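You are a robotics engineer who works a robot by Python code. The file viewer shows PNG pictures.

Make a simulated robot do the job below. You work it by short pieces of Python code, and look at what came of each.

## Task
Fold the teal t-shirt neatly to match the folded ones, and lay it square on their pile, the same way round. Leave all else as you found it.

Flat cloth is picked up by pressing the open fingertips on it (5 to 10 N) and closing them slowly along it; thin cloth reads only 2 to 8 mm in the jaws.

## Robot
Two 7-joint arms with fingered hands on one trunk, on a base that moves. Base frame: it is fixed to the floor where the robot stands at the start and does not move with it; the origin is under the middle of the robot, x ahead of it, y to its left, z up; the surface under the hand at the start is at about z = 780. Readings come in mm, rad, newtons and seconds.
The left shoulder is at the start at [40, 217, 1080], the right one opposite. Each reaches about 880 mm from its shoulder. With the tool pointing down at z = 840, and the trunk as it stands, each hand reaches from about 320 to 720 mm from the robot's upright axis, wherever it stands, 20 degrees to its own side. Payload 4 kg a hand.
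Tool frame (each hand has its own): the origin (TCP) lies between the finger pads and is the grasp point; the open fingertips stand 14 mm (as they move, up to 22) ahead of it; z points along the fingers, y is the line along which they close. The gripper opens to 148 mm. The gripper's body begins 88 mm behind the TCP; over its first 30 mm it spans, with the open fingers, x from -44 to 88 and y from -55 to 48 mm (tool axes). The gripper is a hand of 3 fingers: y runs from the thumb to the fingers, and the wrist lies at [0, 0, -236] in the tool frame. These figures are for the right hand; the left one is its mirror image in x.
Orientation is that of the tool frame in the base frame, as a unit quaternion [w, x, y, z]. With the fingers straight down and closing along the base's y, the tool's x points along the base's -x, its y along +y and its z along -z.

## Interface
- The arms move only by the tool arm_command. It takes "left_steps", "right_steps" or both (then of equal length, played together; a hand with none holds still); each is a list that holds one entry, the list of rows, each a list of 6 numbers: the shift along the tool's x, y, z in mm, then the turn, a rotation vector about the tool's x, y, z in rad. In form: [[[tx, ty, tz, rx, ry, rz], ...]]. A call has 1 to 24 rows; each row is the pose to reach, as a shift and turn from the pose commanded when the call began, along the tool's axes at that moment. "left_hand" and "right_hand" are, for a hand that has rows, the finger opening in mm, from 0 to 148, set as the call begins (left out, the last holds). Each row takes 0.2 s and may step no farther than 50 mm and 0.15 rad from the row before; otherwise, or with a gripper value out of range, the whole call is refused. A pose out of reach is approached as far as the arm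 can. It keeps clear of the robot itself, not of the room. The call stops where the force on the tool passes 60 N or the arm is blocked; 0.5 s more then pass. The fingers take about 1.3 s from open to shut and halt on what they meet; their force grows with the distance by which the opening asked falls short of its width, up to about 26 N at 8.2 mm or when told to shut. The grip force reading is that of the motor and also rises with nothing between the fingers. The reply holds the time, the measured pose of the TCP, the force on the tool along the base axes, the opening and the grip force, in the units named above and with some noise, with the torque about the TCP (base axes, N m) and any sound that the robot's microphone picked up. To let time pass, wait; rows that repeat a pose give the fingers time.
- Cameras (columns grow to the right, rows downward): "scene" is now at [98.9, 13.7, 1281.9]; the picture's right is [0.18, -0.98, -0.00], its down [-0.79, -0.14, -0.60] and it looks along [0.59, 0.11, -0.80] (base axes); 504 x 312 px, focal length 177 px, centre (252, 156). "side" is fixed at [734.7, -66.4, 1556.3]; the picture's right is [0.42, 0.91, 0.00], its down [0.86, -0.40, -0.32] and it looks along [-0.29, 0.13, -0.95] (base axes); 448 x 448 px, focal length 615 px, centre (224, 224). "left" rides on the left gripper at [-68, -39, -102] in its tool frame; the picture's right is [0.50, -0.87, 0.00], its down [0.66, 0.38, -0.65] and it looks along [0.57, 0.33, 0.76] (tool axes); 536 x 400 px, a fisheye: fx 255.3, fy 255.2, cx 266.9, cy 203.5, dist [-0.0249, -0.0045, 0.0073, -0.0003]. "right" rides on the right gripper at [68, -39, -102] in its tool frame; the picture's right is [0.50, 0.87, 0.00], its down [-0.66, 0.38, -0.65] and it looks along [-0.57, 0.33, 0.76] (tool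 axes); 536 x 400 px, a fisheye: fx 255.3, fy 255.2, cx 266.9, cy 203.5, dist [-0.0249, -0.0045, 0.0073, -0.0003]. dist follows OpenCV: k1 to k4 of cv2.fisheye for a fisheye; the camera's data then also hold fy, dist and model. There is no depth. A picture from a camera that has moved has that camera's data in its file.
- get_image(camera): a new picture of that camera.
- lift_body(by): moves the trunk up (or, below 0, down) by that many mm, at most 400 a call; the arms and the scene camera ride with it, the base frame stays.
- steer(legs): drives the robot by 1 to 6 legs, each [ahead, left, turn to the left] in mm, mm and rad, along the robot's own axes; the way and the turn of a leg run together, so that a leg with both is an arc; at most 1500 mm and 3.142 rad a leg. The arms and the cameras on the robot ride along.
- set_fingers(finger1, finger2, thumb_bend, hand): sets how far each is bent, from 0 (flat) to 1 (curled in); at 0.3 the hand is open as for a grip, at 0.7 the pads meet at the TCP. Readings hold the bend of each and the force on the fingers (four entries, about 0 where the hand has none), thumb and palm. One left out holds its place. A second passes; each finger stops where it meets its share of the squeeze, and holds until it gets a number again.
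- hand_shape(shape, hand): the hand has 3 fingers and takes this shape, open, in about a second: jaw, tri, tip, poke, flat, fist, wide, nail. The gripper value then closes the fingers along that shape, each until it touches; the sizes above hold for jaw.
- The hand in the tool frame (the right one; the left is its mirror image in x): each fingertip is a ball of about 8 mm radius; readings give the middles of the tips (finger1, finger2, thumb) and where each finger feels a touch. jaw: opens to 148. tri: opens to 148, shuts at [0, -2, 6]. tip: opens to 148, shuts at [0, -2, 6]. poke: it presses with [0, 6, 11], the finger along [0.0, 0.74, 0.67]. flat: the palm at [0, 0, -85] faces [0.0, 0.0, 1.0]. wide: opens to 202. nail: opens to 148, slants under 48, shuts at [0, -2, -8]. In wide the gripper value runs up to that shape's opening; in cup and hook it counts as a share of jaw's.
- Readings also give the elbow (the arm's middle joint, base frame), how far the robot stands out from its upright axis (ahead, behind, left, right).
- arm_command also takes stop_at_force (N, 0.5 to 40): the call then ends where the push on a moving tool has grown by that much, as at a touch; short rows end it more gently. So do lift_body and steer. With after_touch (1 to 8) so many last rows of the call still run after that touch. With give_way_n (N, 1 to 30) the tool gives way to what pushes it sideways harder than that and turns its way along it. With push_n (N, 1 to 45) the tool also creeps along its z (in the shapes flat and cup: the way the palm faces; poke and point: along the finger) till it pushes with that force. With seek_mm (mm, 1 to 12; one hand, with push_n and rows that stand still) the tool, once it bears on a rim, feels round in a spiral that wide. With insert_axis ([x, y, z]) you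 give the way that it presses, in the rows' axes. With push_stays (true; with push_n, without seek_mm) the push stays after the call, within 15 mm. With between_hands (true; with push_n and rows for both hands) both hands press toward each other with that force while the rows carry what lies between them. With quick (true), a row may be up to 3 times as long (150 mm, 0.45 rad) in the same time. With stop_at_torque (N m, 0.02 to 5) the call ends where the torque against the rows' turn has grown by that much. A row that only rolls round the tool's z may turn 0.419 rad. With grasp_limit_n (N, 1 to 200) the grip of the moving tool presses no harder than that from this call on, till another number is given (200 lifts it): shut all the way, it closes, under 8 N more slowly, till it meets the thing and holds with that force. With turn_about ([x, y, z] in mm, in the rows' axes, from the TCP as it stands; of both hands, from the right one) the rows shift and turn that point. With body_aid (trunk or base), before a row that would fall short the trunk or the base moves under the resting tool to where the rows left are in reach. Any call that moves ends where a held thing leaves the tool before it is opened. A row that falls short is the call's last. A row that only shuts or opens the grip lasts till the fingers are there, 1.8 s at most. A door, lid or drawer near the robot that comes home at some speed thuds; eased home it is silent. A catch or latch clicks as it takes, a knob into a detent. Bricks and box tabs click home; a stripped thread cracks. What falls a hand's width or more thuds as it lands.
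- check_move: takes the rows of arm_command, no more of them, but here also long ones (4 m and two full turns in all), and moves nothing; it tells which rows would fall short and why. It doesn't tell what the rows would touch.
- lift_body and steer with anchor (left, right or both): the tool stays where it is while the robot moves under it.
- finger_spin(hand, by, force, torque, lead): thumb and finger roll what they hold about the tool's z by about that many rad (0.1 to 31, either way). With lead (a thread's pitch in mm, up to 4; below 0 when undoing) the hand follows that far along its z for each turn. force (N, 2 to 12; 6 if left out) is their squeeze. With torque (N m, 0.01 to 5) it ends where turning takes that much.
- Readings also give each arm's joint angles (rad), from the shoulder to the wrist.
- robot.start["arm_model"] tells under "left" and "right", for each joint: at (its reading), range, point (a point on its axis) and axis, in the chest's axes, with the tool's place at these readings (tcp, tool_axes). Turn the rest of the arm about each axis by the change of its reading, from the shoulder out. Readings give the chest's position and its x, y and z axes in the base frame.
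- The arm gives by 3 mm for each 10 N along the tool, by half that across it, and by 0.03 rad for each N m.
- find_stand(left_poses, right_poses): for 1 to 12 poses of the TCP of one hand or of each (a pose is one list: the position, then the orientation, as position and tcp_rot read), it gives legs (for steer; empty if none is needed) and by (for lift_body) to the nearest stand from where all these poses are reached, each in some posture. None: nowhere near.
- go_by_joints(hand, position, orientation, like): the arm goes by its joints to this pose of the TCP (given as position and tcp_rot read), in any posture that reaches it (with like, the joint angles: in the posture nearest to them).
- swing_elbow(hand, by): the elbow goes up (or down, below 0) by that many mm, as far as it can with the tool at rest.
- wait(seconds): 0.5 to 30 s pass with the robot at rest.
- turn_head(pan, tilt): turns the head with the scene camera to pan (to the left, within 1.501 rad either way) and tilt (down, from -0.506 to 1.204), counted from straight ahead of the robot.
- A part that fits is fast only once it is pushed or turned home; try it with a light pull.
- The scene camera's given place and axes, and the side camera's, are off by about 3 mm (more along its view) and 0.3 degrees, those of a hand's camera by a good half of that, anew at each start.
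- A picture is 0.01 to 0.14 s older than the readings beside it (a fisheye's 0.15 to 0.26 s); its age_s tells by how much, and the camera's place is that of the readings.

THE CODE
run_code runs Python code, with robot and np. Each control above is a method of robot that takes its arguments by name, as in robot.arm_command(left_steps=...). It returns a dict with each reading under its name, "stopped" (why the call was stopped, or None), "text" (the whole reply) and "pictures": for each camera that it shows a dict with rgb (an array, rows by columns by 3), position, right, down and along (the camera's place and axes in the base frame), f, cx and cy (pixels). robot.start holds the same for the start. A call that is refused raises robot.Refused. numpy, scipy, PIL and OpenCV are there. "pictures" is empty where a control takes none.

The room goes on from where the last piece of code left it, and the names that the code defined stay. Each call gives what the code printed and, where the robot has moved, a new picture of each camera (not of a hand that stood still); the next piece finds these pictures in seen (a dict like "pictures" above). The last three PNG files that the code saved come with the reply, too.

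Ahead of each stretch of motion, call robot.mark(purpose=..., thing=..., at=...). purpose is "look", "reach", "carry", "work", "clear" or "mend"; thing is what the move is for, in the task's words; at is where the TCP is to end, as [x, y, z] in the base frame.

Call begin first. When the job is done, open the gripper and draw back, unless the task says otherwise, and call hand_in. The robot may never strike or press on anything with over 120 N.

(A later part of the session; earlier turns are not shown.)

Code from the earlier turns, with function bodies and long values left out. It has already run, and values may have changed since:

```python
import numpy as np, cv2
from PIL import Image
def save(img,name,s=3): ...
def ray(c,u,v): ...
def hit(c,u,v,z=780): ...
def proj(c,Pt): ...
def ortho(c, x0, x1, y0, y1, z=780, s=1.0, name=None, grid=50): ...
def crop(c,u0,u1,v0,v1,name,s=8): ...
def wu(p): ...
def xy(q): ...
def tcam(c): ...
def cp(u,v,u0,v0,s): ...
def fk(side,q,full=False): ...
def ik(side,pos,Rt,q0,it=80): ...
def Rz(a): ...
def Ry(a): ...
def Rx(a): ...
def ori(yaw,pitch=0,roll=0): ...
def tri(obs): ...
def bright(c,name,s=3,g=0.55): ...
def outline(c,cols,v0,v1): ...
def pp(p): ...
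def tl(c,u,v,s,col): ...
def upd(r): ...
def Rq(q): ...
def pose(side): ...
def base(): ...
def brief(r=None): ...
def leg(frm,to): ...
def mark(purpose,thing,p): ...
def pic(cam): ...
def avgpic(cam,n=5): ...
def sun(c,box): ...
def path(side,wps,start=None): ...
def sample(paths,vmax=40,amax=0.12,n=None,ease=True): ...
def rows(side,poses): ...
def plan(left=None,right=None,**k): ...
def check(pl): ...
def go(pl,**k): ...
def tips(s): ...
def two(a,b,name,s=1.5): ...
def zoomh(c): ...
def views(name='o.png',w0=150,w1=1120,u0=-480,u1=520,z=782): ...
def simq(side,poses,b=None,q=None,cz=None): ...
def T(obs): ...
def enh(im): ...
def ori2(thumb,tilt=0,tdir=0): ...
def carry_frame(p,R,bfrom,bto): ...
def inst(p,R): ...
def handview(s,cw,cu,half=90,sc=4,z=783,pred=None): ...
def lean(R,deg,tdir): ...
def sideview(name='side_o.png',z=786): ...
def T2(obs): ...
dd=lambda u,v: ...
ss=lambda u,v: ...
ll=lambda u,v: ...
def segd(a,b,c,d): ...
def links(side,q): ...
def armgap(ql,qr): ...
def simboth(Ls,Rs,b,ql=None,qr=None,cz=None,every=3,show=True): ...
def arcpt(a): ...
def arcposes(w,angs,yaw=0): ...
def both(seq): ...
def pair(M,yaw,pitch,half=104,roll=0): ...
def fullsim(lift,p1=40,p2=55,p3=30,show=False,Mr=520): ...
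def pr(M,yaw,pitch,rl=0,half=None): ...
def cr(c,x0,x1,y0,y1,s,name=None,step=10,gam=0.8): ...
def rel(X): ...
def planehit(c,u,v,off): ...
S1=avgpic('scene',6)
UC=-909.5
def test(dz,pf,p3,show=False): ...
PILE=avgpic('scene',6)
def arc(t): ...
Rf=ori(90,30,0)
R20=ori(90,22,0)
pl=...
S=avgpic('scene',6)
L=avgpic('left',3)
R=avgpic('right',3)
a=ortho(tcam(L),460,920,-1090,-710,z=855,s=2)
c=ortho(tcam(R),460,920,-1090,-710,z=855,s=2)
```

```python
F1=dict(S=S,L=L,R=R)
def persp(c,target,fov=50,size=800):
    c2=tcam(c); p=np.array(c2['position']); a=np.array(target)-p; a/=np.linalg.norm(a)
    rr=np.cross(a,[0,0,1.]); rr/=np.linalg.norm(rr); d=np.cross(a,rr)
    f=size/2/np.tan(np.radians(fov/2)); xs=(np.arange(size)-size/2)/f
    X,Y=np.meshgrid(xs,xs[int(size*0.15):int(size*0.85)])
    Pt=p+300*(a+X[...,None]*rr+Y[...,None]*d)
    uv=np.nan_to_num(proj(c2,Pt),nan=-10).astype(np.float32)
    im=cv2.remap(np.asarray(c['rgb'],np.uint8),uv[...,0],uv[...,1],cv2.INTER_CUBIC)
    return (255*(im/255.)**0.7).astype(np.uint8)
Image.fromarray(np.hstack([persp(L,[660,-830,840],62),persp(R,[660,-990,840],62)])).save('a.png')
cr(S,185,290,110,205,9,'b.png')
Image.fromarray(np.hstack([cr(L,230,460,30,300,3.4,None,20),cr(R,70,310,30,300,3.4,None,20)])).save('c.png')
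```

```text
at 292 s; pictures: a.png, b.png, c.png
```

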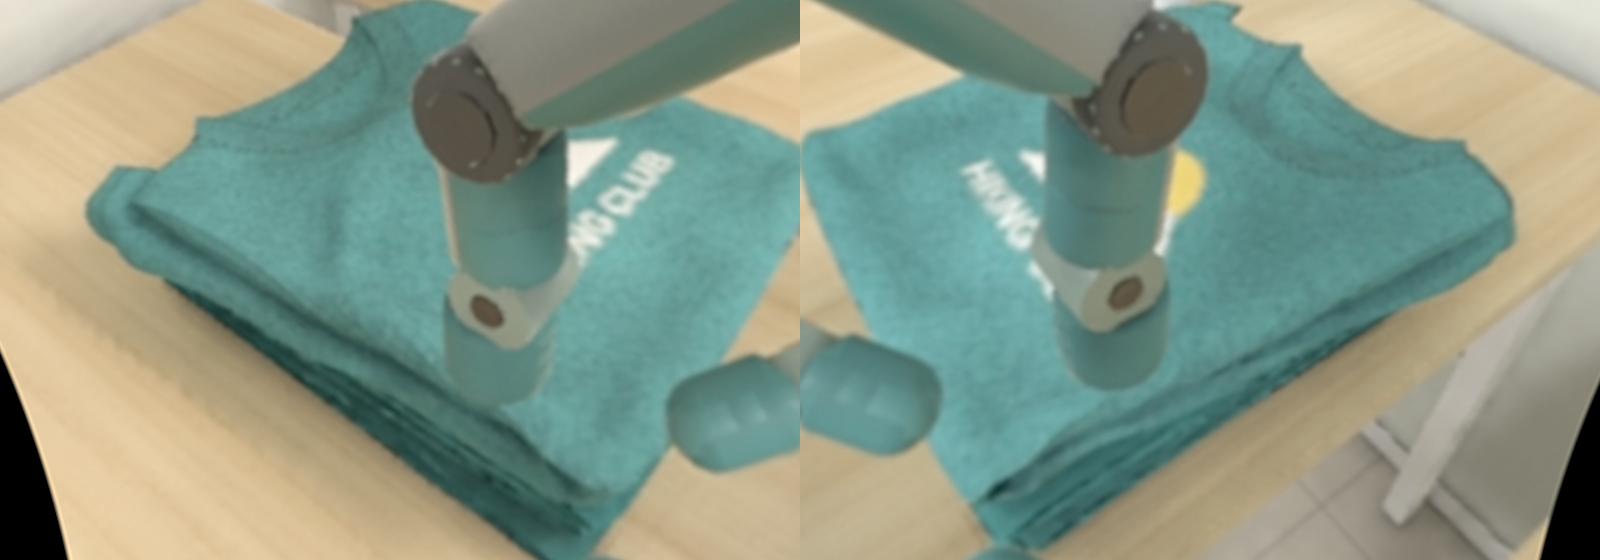

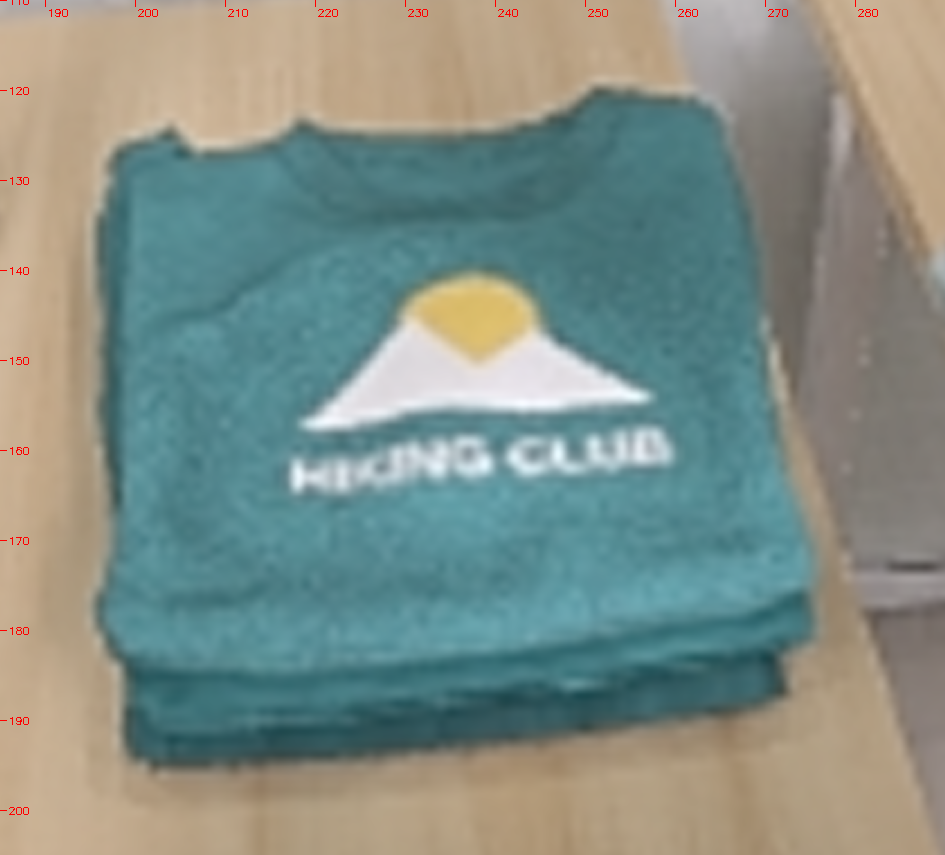

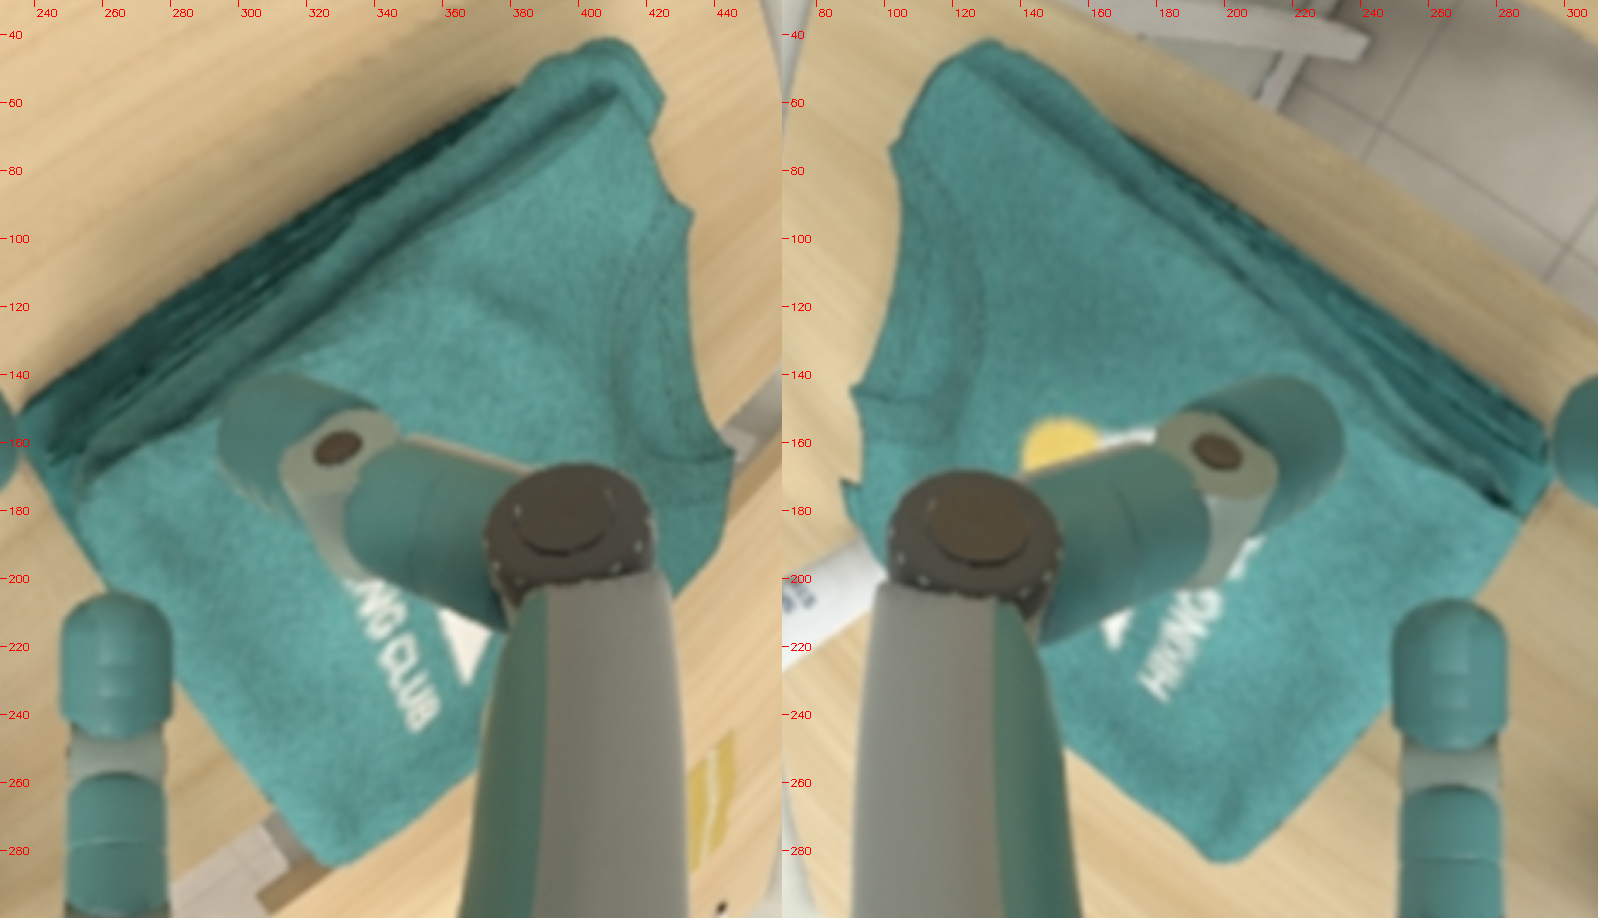

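```python
for n,o in [('neckL',[(S,218.3,123.4),(L,434,92),(R,90,143.5)]),('neckR',[(S,251.3,119.8),(L,446,163.5),(R,101.5,73)]),
            ('hem tip L',[(S,204,124.3),(L,425.5,58.5),(R,87,171)]),
            ('mount L',[(S,218,157.3),(R,167,221)]),('mount R',[(S,257.7,154),(L,367,231.5)]),
            ('shoulder L',[(S,199.5,128.5),(L,411,58)]),('shoulder R',[(S,264.5,123),(R,121,48),(L,441,192)]),
            ('hem L side',[(S,196,134),(L,390,47)]),('hem L corner',[(S,197.5,127),(L,410,42)]),('hem R corner',[(S,266,127),(R,131,42)]),
            ('nose L',[(S,196,179),(R,200,283),(L,256,168)]),('nose R',[(S,275,174),(L,329,284),(R,282,180)])]:
    print(n,T2(o))
im=ortho(tcam(S),440,940,-1160,-660,z=850,s=2)
def pp(w,u): return (int((-660-u)*2),int((940-w)*2))
P=[(508,-776),(503,-860),(503,-960),(508,-1045),(833,-1047),(842,-1000),(860,-980),(843,-910),(858,-839),(838,-815),(830,-772)]
cv2.polylines(im,[np.array([pp(*p) for p in P])],True,(255,0,0),1)
Image.fromarray(im).save('a.png')
save(avgpic('scene',4)['rgb'],'b.png',2.5)
```

```text
neckL (array([ 859., -853.,  847.]), [[0.8, 0.9], [2.0, -1.3], [-0.3, 1.1]])
neckR (array([  850., -1009.,   858.]), [[0.8, 1.0], [2.3, -0.8], [-0.0, 1.4]])
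hem tip L (array([ 854., -787.,  852.]), [[0.6, 1.0], [2.3, -1.1], [-0.2, 0.7]])
mount L (array([ 629., -847.,  857.]), [[0.4, 0.8], [-2.0, 0.3]])
mount R (array([ 618., -995.,  861.]), [[-0.3, 1.3], [2.9, 0.5]])
shoulder L (array([ 803., -769.,  867.]), [[-0.1, 1.3], [3.8, 0.2]])
shoulder R (array([  817., -1065.,   860.]), [[0.6, 0.5], [-0.3, 1.1], [1.0, -0.6]])
hem L side (array([ 793., -749.,  844.]), [[-0.4, 1.8], [5.4, 0.4]])
hem L corner (array([ 836., -755.,  850.]), [[-0.2, 1.8], [4.9, 0.2]])
hem R corner (array([  828., -1073.,   832.]), [[-0.1, -0.2], [0.7, -0.0]])
nose L (array([ 525., -773.,  867.]), [[-0.1, 2.2], [-2.9, 0.0], [2.7, 1.4]])
nose R (array([  513., -1040.,   864.]), [[0.6, 1.0], [2.4, -1.1], [-0.0, 2.4]])
at 292 s; pictures: a.png, b.png
```

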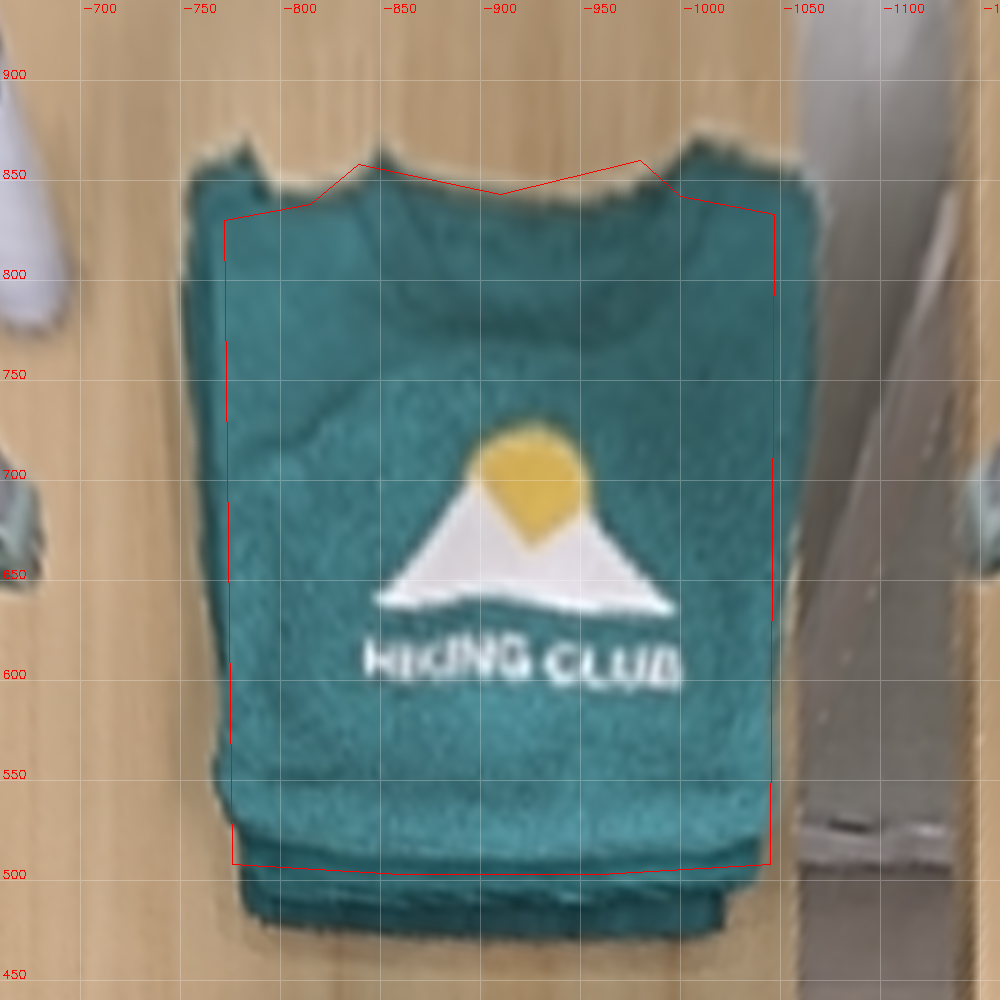

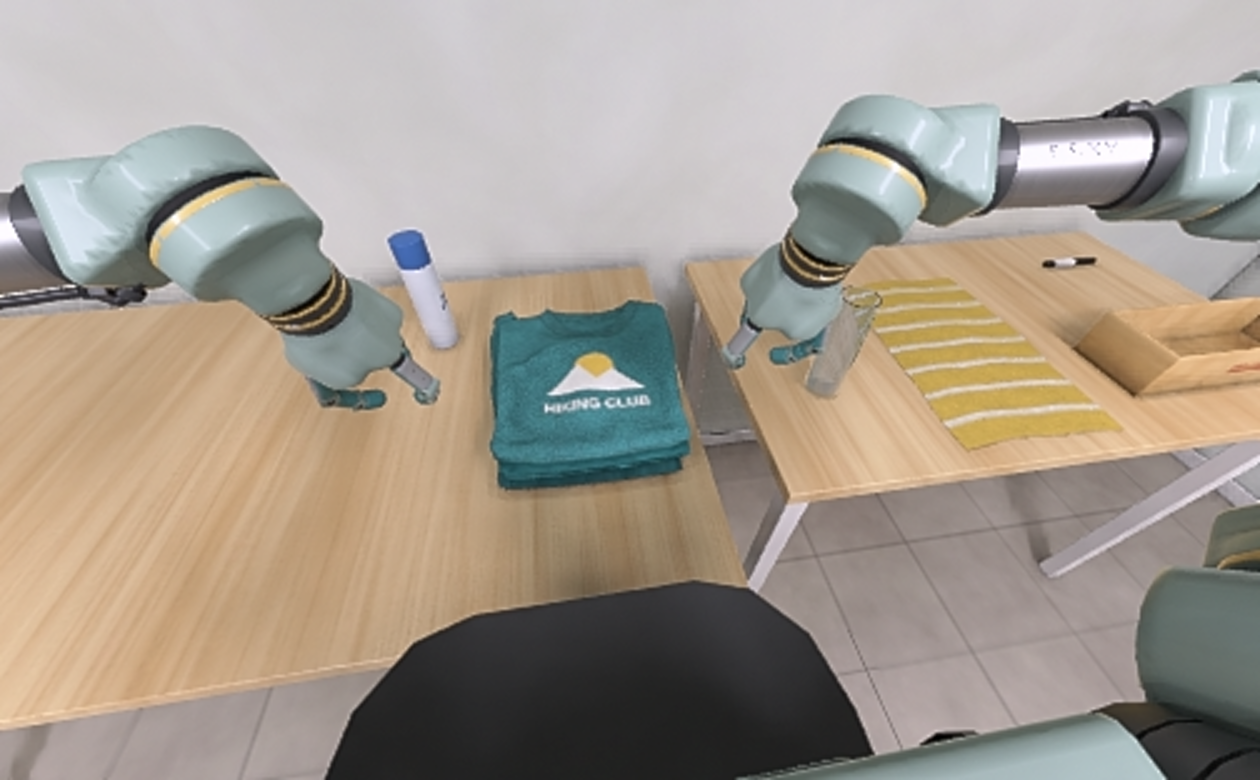

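```python
print('glass base',T2([(S1,375,139.5),(PILE,323.5,166.5),(S,329,155)]))
print('glass top',T2([(S1,393,110.5),(PILE,337,135),(S,345,119)]))
print('table2 corner',T2([(S1,376.5,175.5),(PILE,311,208.5),(S,316.5,199.5)]))
print('can top',T2([(PILE,168,112),(S,162,95),(R,40,236)]), 'can base',wu(hit(S,177,135,780)).round(0))
def tipsat(p,R,op,side):
    k=(op-36)/(148-36); fx=21+50*k; fy=12+29*k; ty=-25-57*k; z=13
    return np.array([p+R@np.array(t) for t in [(fx,fy,z),(-fx,fy,z),(0,ty,z)]])
RL=ori(60,14); RR=ori(120,14)
def padL(face,w=768,z=824): return np.array([w,face+8+26,z])
def padR(face,w=768,z=824): return np.array([w,face-8-26,z])
print(tipsat(padL(-770),RL,90,'left').round(0)); print(tipsat(padR(-1050),RR,90,'right').round(0))
WL=[([660,-700,975],ori(72,18)),(padL(-732)+[-6,0,62],RL),(padL(-732),RL)]
WR=[([660,-1120,975],ori(108,18)),(padR(-1089)+[-6,0,62],RR),(padR(-1089),RR)]
pl=plan(left=WL,right=WR,vmax=32); check(pl)
simboth(pl['left'],pl['right'],base())
for s,w in (('left',WL),('right',WR)):
    p,R_=w[-1]; print(s,'cam',(p+R_@np.array([-68 if s=='left' else 68,-39,-102])).round(0))
```

```text
glass base (array([  636., -1311.,   802.]), [[0.2, 0.8], [0.1, -0.1], [-0.2, -0.8]])
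glass top (array([  653., -1326.,   970.]), [[-0.1, 0.1], [0.5, 0.4], [-0.4, -0.5]])
table2 corner (array([  459., -1193.,   758.]), [[-0.4, -0.5], [0.4, 1.1], [-0.1, -0.4]])
can top (array([ 887., -640.,  993.]), [[0.2, 0.6], [-0.1, 0.8], [-2.1, 0.1]]) can base [ 895. -636.  780.]
[[ 727. -762.  800.]
 [ 771. -684.  811.]
 [ 815. -762.  822.]]
[[  771. -1136.   811.]
 [  727. -1058.   800.]
 [  815. -1058.   822.]]
13 rows: every row is in reach
left fingertips at the last pose, as now bent (base frame): [[849.0, -569.0, 817.0], [833.0, -610.0, 812.0], [876.0, -605.0, 823.0]]
right fingertips at the last pose, as now bent (base frame): [[910.0, -1039.0, 817.0], [884.0, -1004.0, 812.0], [927.0, -998.0, 822.0]]
0 [ 531. -709. 1010.] L [ 1.88  0.76 -1.65  2.12 -2.24  1.81  0.77] 0 R [ 2.05  0.83 -1.88  2.12 -2.1   1.6   0.78] 0 gap 400
3 [ 615. -702.  992.] L [ 1.83  0.67 -1.71  1.76 -2.17  1.68  0.38] 0 R [ 1.97  0.72 -1.92  1.75 -2.01  1.5   0.38] 0 gap 415
6 [ 699. -699.  955.] L [ 1.74  0.51 -1.74  1.3  -2.07  1.58 -0.03] 0 R [ 1.84  0.55 -1.93  1.3  -1.89  1.43 -0.05] 0 gap 422
9 [ 762. -698.  888.] L [ 1.6   0.28 -1.75  0.74 -1.97  1.49 -0.48] 0 R [ 1.65  0.32 -1.92  0.74 -1.77  1.4  -0.52] 0 gap 425
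12 [ 768. -698.  824.] L [ 1.48  0.22 -1.73  0.59 -1.96  1.39 -0.52] 0 R [ 1.52  0.26 -1.9   0.58 -1.76  1.31 -0.56] 0 gap 425
12 [ 768. -698.  824.] L [ 1.48  0.22 -1.73  0.59 -1.96  1.39 -0.52] 0 R [ 1.52  0.26 -1.9   0.58 -1.76  1.31 -0.56] 0 gap 425
left cam [ 809. -659.  939.]
right cam [  809. -1162.   939.]
at 292 s; pictures: scene, side
```

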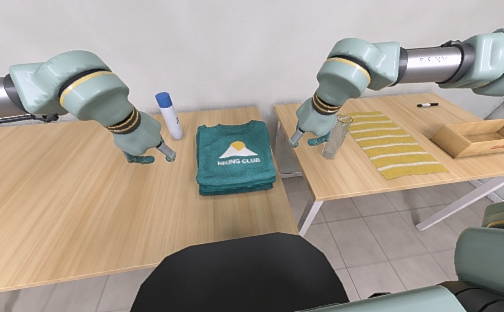

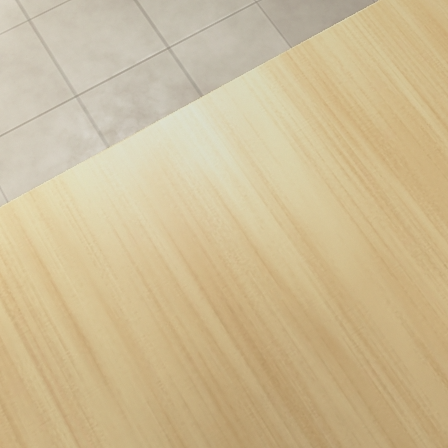

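```python
RL=ori(180,14); RR=ori(0,14)
print(tipsat(padL(-770),RL,90,'left').round(0)); print(tipsat(padR(-1050),RR,90,'right').round(0))
WL=[([650,-712,975],ori(145,18)),(padL(-736)+[-8,0,62],RL),(padL(-736),RL)]
WR=[([650,-1110,975],ori(35,18)),(padR(-1086)+[-8,0,62],RR),(padR(-1086),RR)]
pl=plan(left=WL,right=WR,vmax=32,amax=0.125); check(pl)
simboth(pl['left'],pl['right'],base())
for s in ('left','right'):
    cams=np.array([p+R_@np.array([-68 if s=='left' else 68,-39,-102]) for p,R_ in pl[s]])
    tp=np.array([tipsat(p,R_,90,s) for p,R_ in pl[s]]).reshape(-1,3)
    ob=np.array([890,-638]) if s=='left' else np.array([648,-1320])
    print(s,'cam min',np.linalg.norm(cams[:,:2]-ob,axis=1).min().round(),'tips min',np.linalg.norm(tp[:,:2]-ob,axis=1).min().round(),cams[-1].round())
```

```text
[[ 815. -762.  822.]
 [ 727. -762.  800.]
 [ 771. -684.  811.]]
[[  727. -1058.   800.]
 [  815. -1058.   822.]
 [  771. -1136.   811.]]
17 rows: every row is in reach
left fingertips at the last pose, as now bent (base frame): [[834.0, -614.0, 812.0], [876.0, -609.0, 823.0], [850.0, -573.0, 817.0]]
right fingertips at the last pose, as now bent (base frame): [[883.0, -1001.0, 812.0], [926.0, -995.0, 822.0], [909.0, -1037.0, 817.0]]
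0 [ 524. -711. 1010.] L [ 1.88  0.77 -1.64  2.15 -2.25  1.83  0.85] 0 R [ 2.05  0.84 -1.87  2.14 -2.11  1.62  0.86] 0 gap 397
3 [ 564. -712. 1004.] L [ 1.82  0.72 -1.6   1.97 -2.27  1.84  1.05] 0 R [ 1.98  0.79 -1.83  1.98 -2.11  1.63  1.07] 0 gap 393
6 [ 614. -712.  988.] L [ 1.73  0.65 -1.56  1.75 -2.3   1.83  1.26] 0 R [ 1.88  0.71 -1.79  1.75 -2.11  1.62  1.29] 0 gap 394
9 [ 673. -711.  965.] L [ 1.64  0.55 -1.52  1.45 -2.32  1.8   1.43] 0 R [ 1.78  0.61 -1.75  1.45 -2.09  1.59  1.47] 0 gap 399
12 [ 747. -703.  910.] L [ 1.53  0.35 -1.46  0.92 -2.31  1.69  1.5 ] 0 R [ 1.63  0.4  -1.71  0.92 -2.04  1.54  1.52] 0 gap 414
15 [ 768. -702.  836.] L [ 1.42  0.22 -1.41  0.61 -2.31  1.54  1.52] 0 R [ 1.48  0.28 -1.66  0.61 -2.01  1.43  1.51] 0 gap 418
16 [ 768. -702.  824.] L [ 1.4   0.21 -1.4   0.58 -2.3   1.52  1.51] 0 R [ 1.46  0.26 -1.66  0.58 -2.01  1.41  1.5 ] 0 gap 418
left cam min 214.0 tips min 117.0 [ 677. -663.  907.]
right cam min 148.0 tips min 171.0 [  677. -1159.   907.]
at 292 s; pictures: scene, side
```

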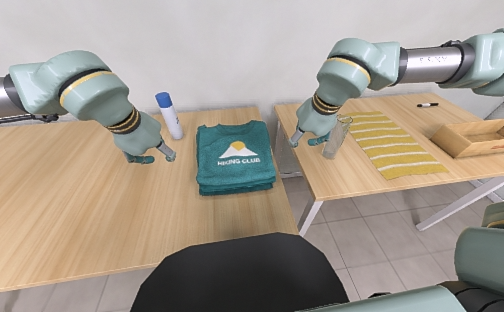

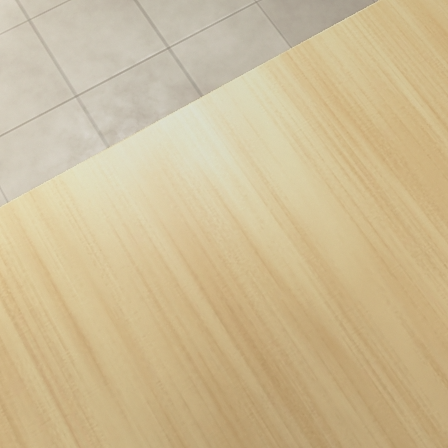

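```python
WL[-1]=(padL(-736,z=829),RL); WR[-1]=(padR(-1086,z=829),RR)
pl=plan(left=WL,right=WR,vmax=32,amax=0.125)
mark('reach','sides of the folded teal t-shirt',WL[-1][0])
r=go(pl,left_hand=90,right_hand=90)
print(tips('left').round(0),tips('right').round(0))
S=avgpic('scene',3); L=avgpic('left',2); R=avgpic('right',2)
cr(S,160,310,80,205,6,'a.png')
def upright(c,target,fov=80): return persp(c,target,fov)
Image.fromarray(np.hstack([persp(L,[780,-770,835],85),persp(R,[780,-1050,835],85)])).save('b.png')
```

```text
t 296.8 stopped None base [ 4.75900e+01 -8.92437e+02 -2.00000e-03] chest z 1132.6
  left [ 768.8 -704.5  826.6] zax [ 0.24 -0.   -0.97] F [-0.6, 0.3, 0.3] w 88.9 g 0.0 ff [0.0, 0.1, 0.0, 0.1, 0.0, 0.1] q [ 1.4   0.28 -1.42  0.75 -2.33  1.55  1.6 ]
  right [  766.9 -1117.4   826.8] zax [ 0.24 -0.   -0.97] F [0.0, 0.2, -0.6] w 89.3 g 0.0 ff [0.0, 0.1, 0.0, 0.1, 0.0, 0.1] q [ 1.48  0.35 -1.67  0.77 -2.05  1.42  1.62]
  >> ["left joints allow a turn about the tool's z of: [4.712, -1.571]", "right joints allow a turn about the tool's z of: [1.396, -4.538]"]
[[ 726. -731.  810.]
 [ 815. -731.  832.]
 [ 770. -651.  821.]] [[  724. -1091.   810.]
 [  812. -1091.   832.]
 [  769. -1170.   822.]]
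at 297 s; pictures: scene, right, left, side, a.png, b.png
```

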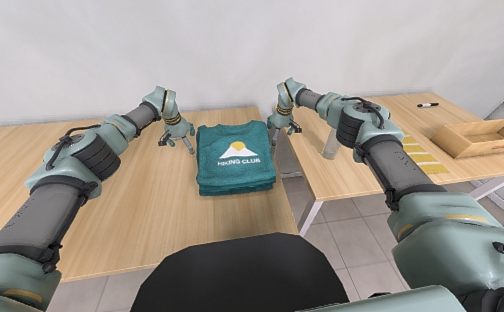

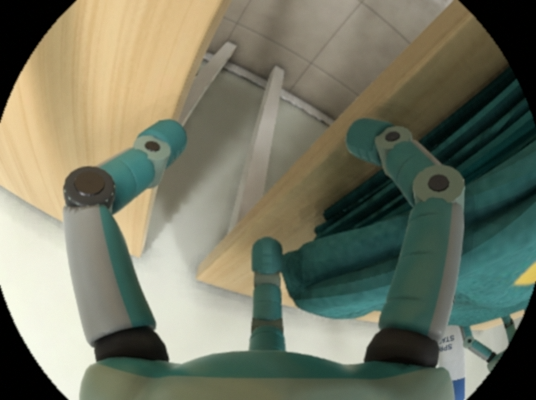

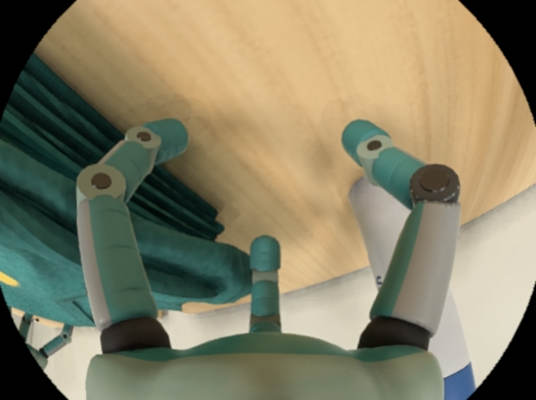

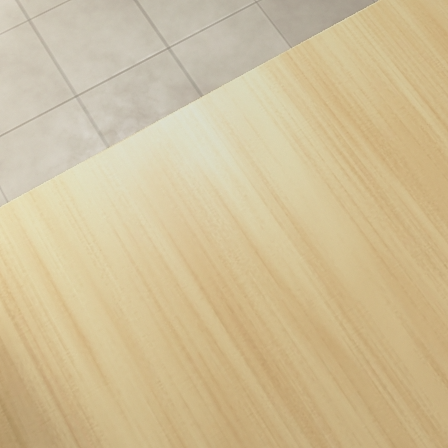

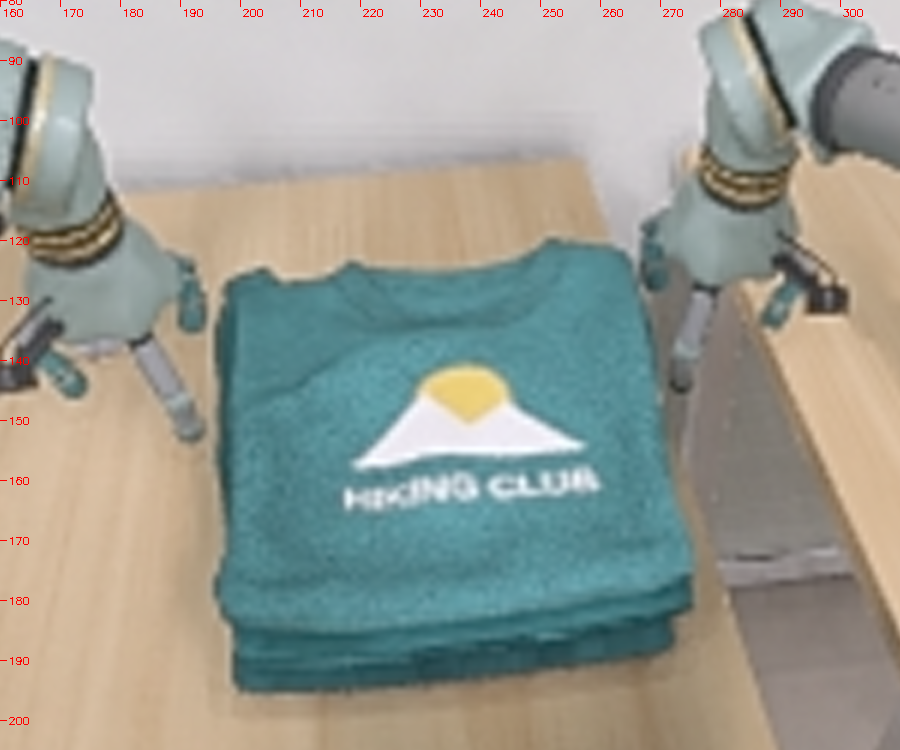

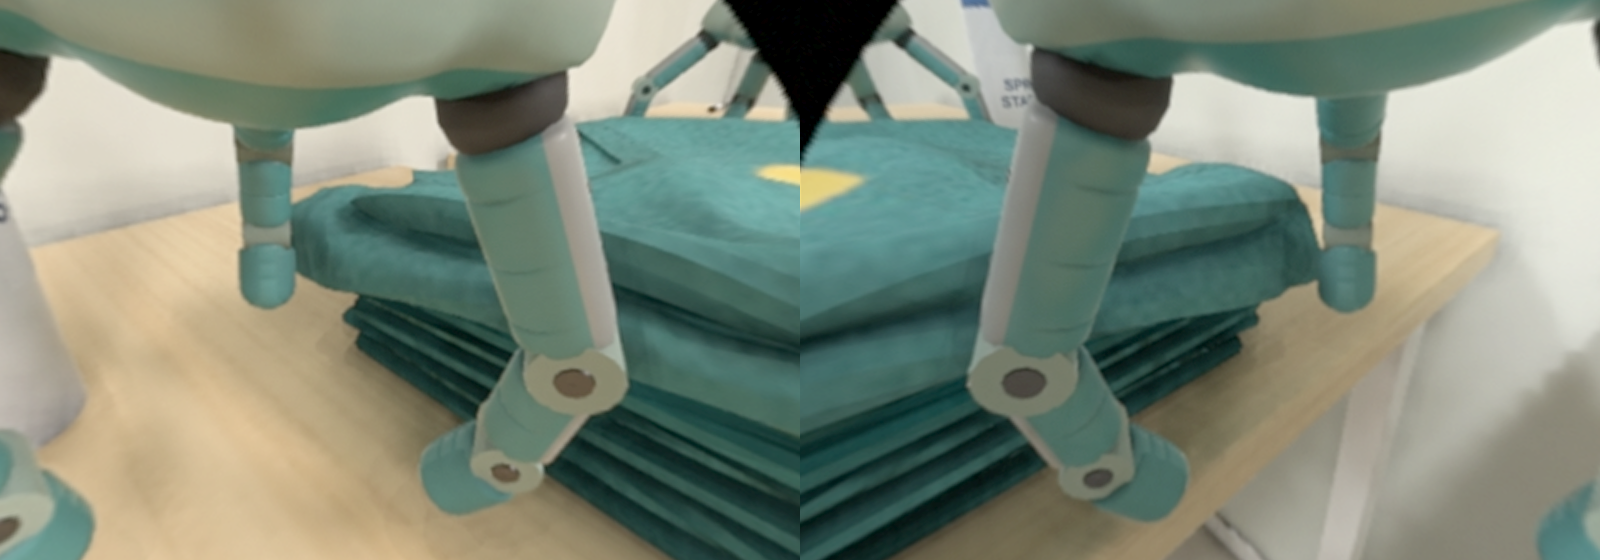

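```python
pL,_=pose('left'); pR,_=pose('right')
pl=plan(left=[(pL+[-2,-31,-2],RL)],right=[(pR+[0,32,-4],RR)],n=8)
mark('work','sides of the folded teal t-shirt',pL+[-2,-31,-2])
r=go(pl,stop_at_force=5)
print(tips('left').round(0),tips('right').round(0))
S=avgpic('scene',3); L=avgpic('left',2); R=avgpic('right',2)
cr(S,160,310,80,205,6,'a.png')
Image.fromarray(np.hstack([persp(L,[780,-790,835],85),persp(R,[780,-1030,835],85)])).save('b.png')
ortho(tcam(S),440,940,-1160,-660,z=850,s=2,name='c.png')
```

```text
t 299.3 stopped stopped in row 8 (right hand): the force on the tool changed by as much as was asked; the commanded pose now lies on the row's line, as far along as the tool got base [ 4.75900e+01 -8.92437e+02 -2.00000e-03] chest z 1132.6
  left [ 768.1 -729.6  824.8] zax [ 0.24 -0.   -0.97] F [-0.5, 1.7, 0.4] w 88.4 g 0.0 ff [1.9, 0.0, 0.0, 0.1, 0.0, 0.1] q [ 1.4   0.23 -1.42  0.74 -2.34  1.56  1.64]
  right [  768.5 -1092.5   823.3] zax [ 0.24 -0.   -0.97] F [1.0, -3.4, -1.3] w 89.2 g 0.0 ff [0.9, 0.0, 0.0, 0.0, 0.0, 0.1] q [ 1.48  0.3  -1.67  0.77 -2.07  1.42  1.66]
  >> ["left joints allow a turn about the tool's z of: [4.712, -1.571]", "right joints allow a turn about the tool's z of: [1.396, -4.712]", "stopped in row 8 (right hand): the force on the tool changed by as much as was asked; the commanded pose now lies on the row's line, as far along as the tool got"]
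[[ 726. -756.  809.]
 [ 814. -756.  830.]
 [ 770. -676.  819.]] [[  726. -1068.   806.]
 [  814. -1067.   829.]
 [  770. -1145.   818.]]
at 299 s; pictures: scene, right, left, side, a.png, b.png, c.png
```

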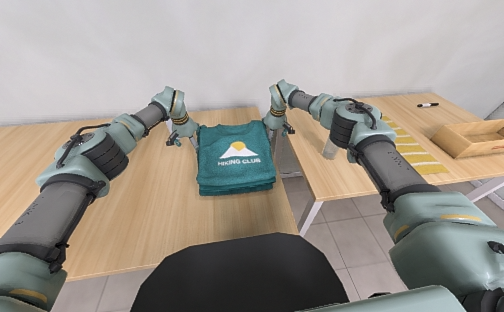

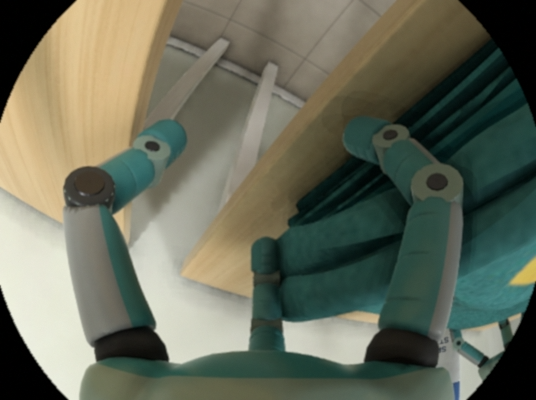

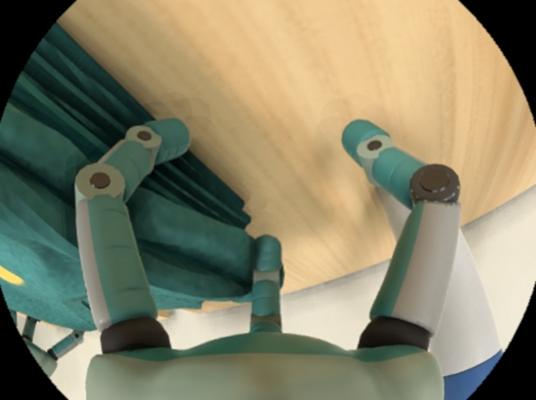

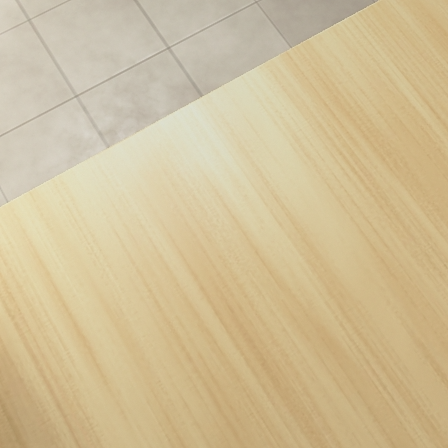

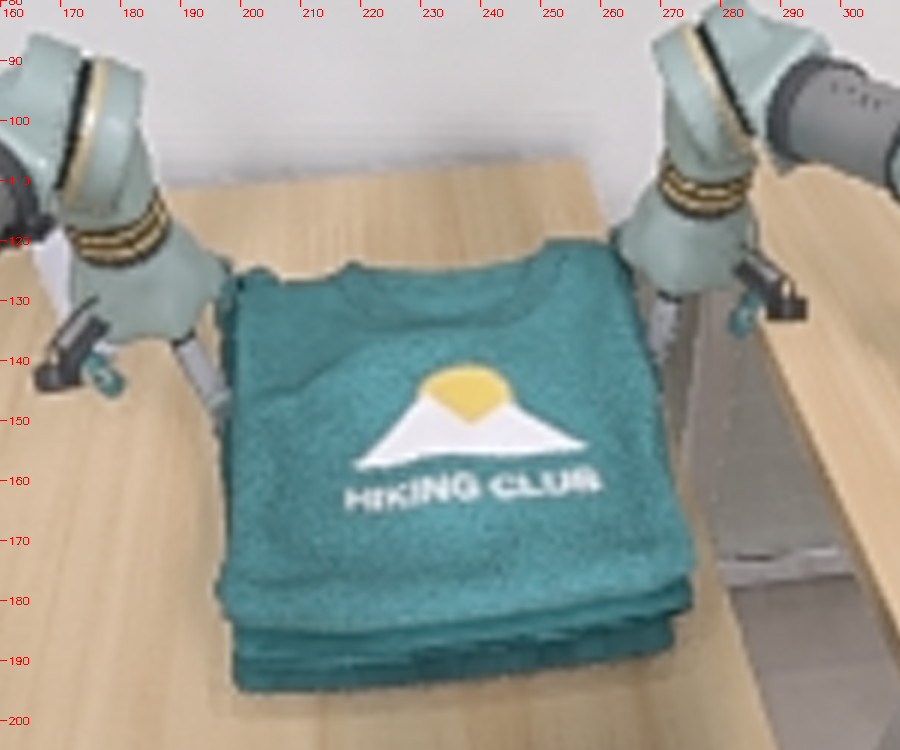

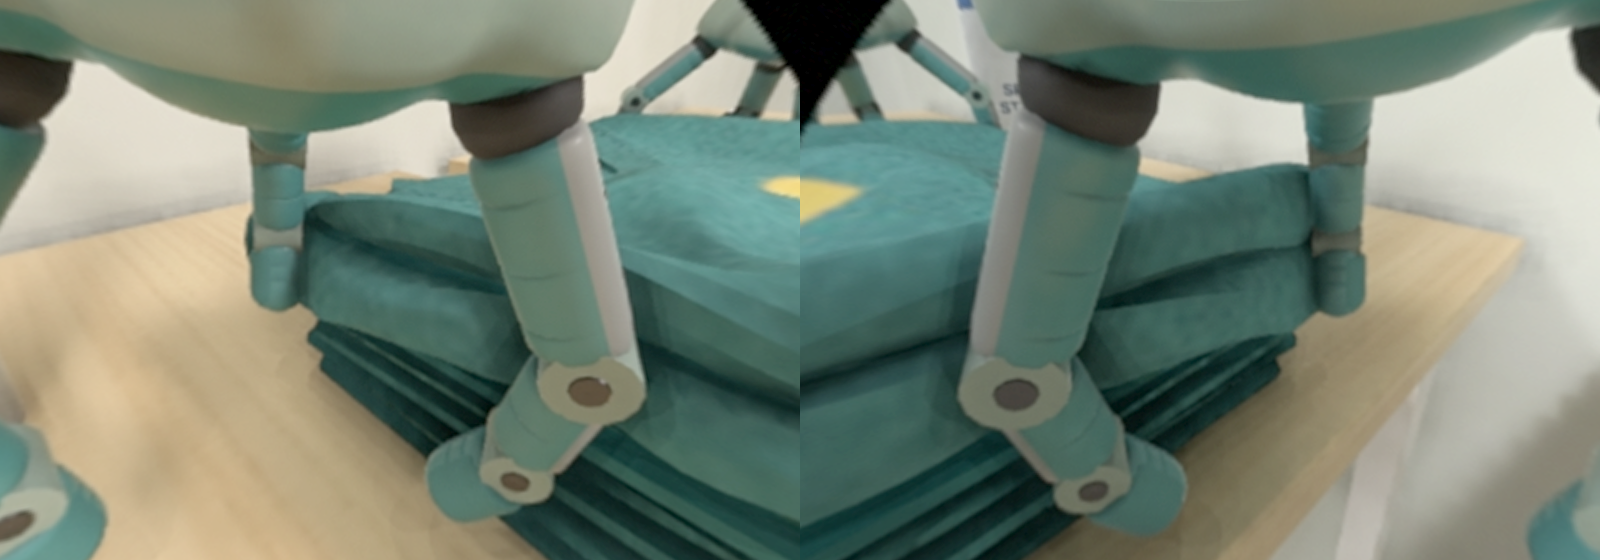

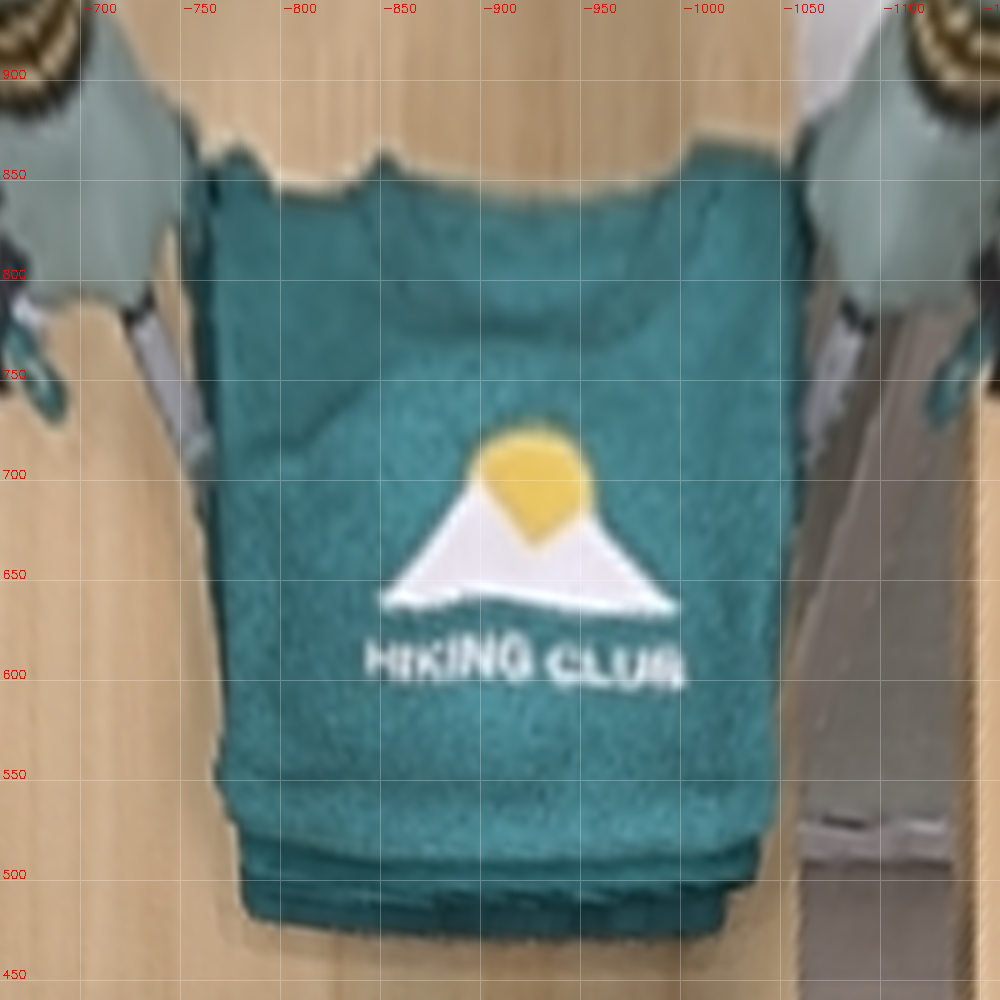

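```python
def swing(side,deg,shift):
    p,R_=pose(side); t=tips(side); c=t[np.argmin(t[:2,0])]; Q=Rz(np.radians(deg))
    return c+Q@(p-c)+np.array(shift), Q@R_
a=swing('left',-10,[2,3,3]); c=swing('right',10,[2,-3,3])
pl=plan(left=[a],right=[c],n=6)
check(pl)
mark('work','sides of the folded teal t-shirt',a[0])
r=go(pl,stop_at_force=5)
print(tips('left').round(0),tips('right').round(0))
S=avgpic('scene',3); L=avgpic('left',2); R=avgpic('right',2)
Image.fromarray(np.hstack([persp(L,[780,-790,835],85),persp(R,[780,-1030,835],85)])).save('b.png')
ortho(tcam(S),440,940,-1160,-660,z=850,s=2,name='c.png')
```

```text
6 rows: every row is in reach
left fingertips at the last pose, as now bent (base frame): [[816.0, -655.0, 814.0], [904.0, -659.0, 834.0], [864.0, -578.0, 823.0]]
right fingertips at the last pose, as now bent (base frame): [[858.0, -965.0, 810.0], [943.0, -939.0, 833.0], [923.0, -1028.0, 821.0]]
t 301.3 stopped stopped in row 6 (left hand): the force on the tool changed by as much as was asked; the commanded pose now lies on the row's line, as far along as the tool got base [ 4.75900e+01 -8.92437e+02 -2.00000e-03] chest z 1132.6
  left [ 774.8 -726.7  827.4] zax [ 0.24 -0.03 -0.97] F [-0.7, 6.7, -0.7] w 89.0 g 0.1 ff [0.0, 0.0, 0.0, 0.1, 0.1, 0.0] q [ 1.41  0.21 -1.42  0.67 -2.29  1.53  1.45]
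  right [  774.  -1093.7   826.4] zax [ 0.24  0.03 -0.97] F [1.1, -6.1, 0.2] w 89.2 g 0.0 ff [0.0, 0.0, 0.0, 0.0, 0.0, 0.1] q [ 1.48  0.29 -1.66  0.7  -2.02  1.41  1.47]
  >> ["left joints allow a turn about the tool's z of: [4.538, -1.745]", "right joints allow a turn about the tool's z of: [1.571, -4.363]", "stopped in row 6 (left hand): the force on the tool changed by as much as was asked; the commanded pose now lies on the row's line, as far along as the tool got"]
[[ 729. -748.  810.]
 [ 815. -758.  832.]
 [ 784. -674.  822.]] [[  728. -1072.   809.]
 [  815. -1063.   831.]
 [  783. -1146.   821.]]
at 301 s; pictures: scene, right, left, side, b.png, c.png
```

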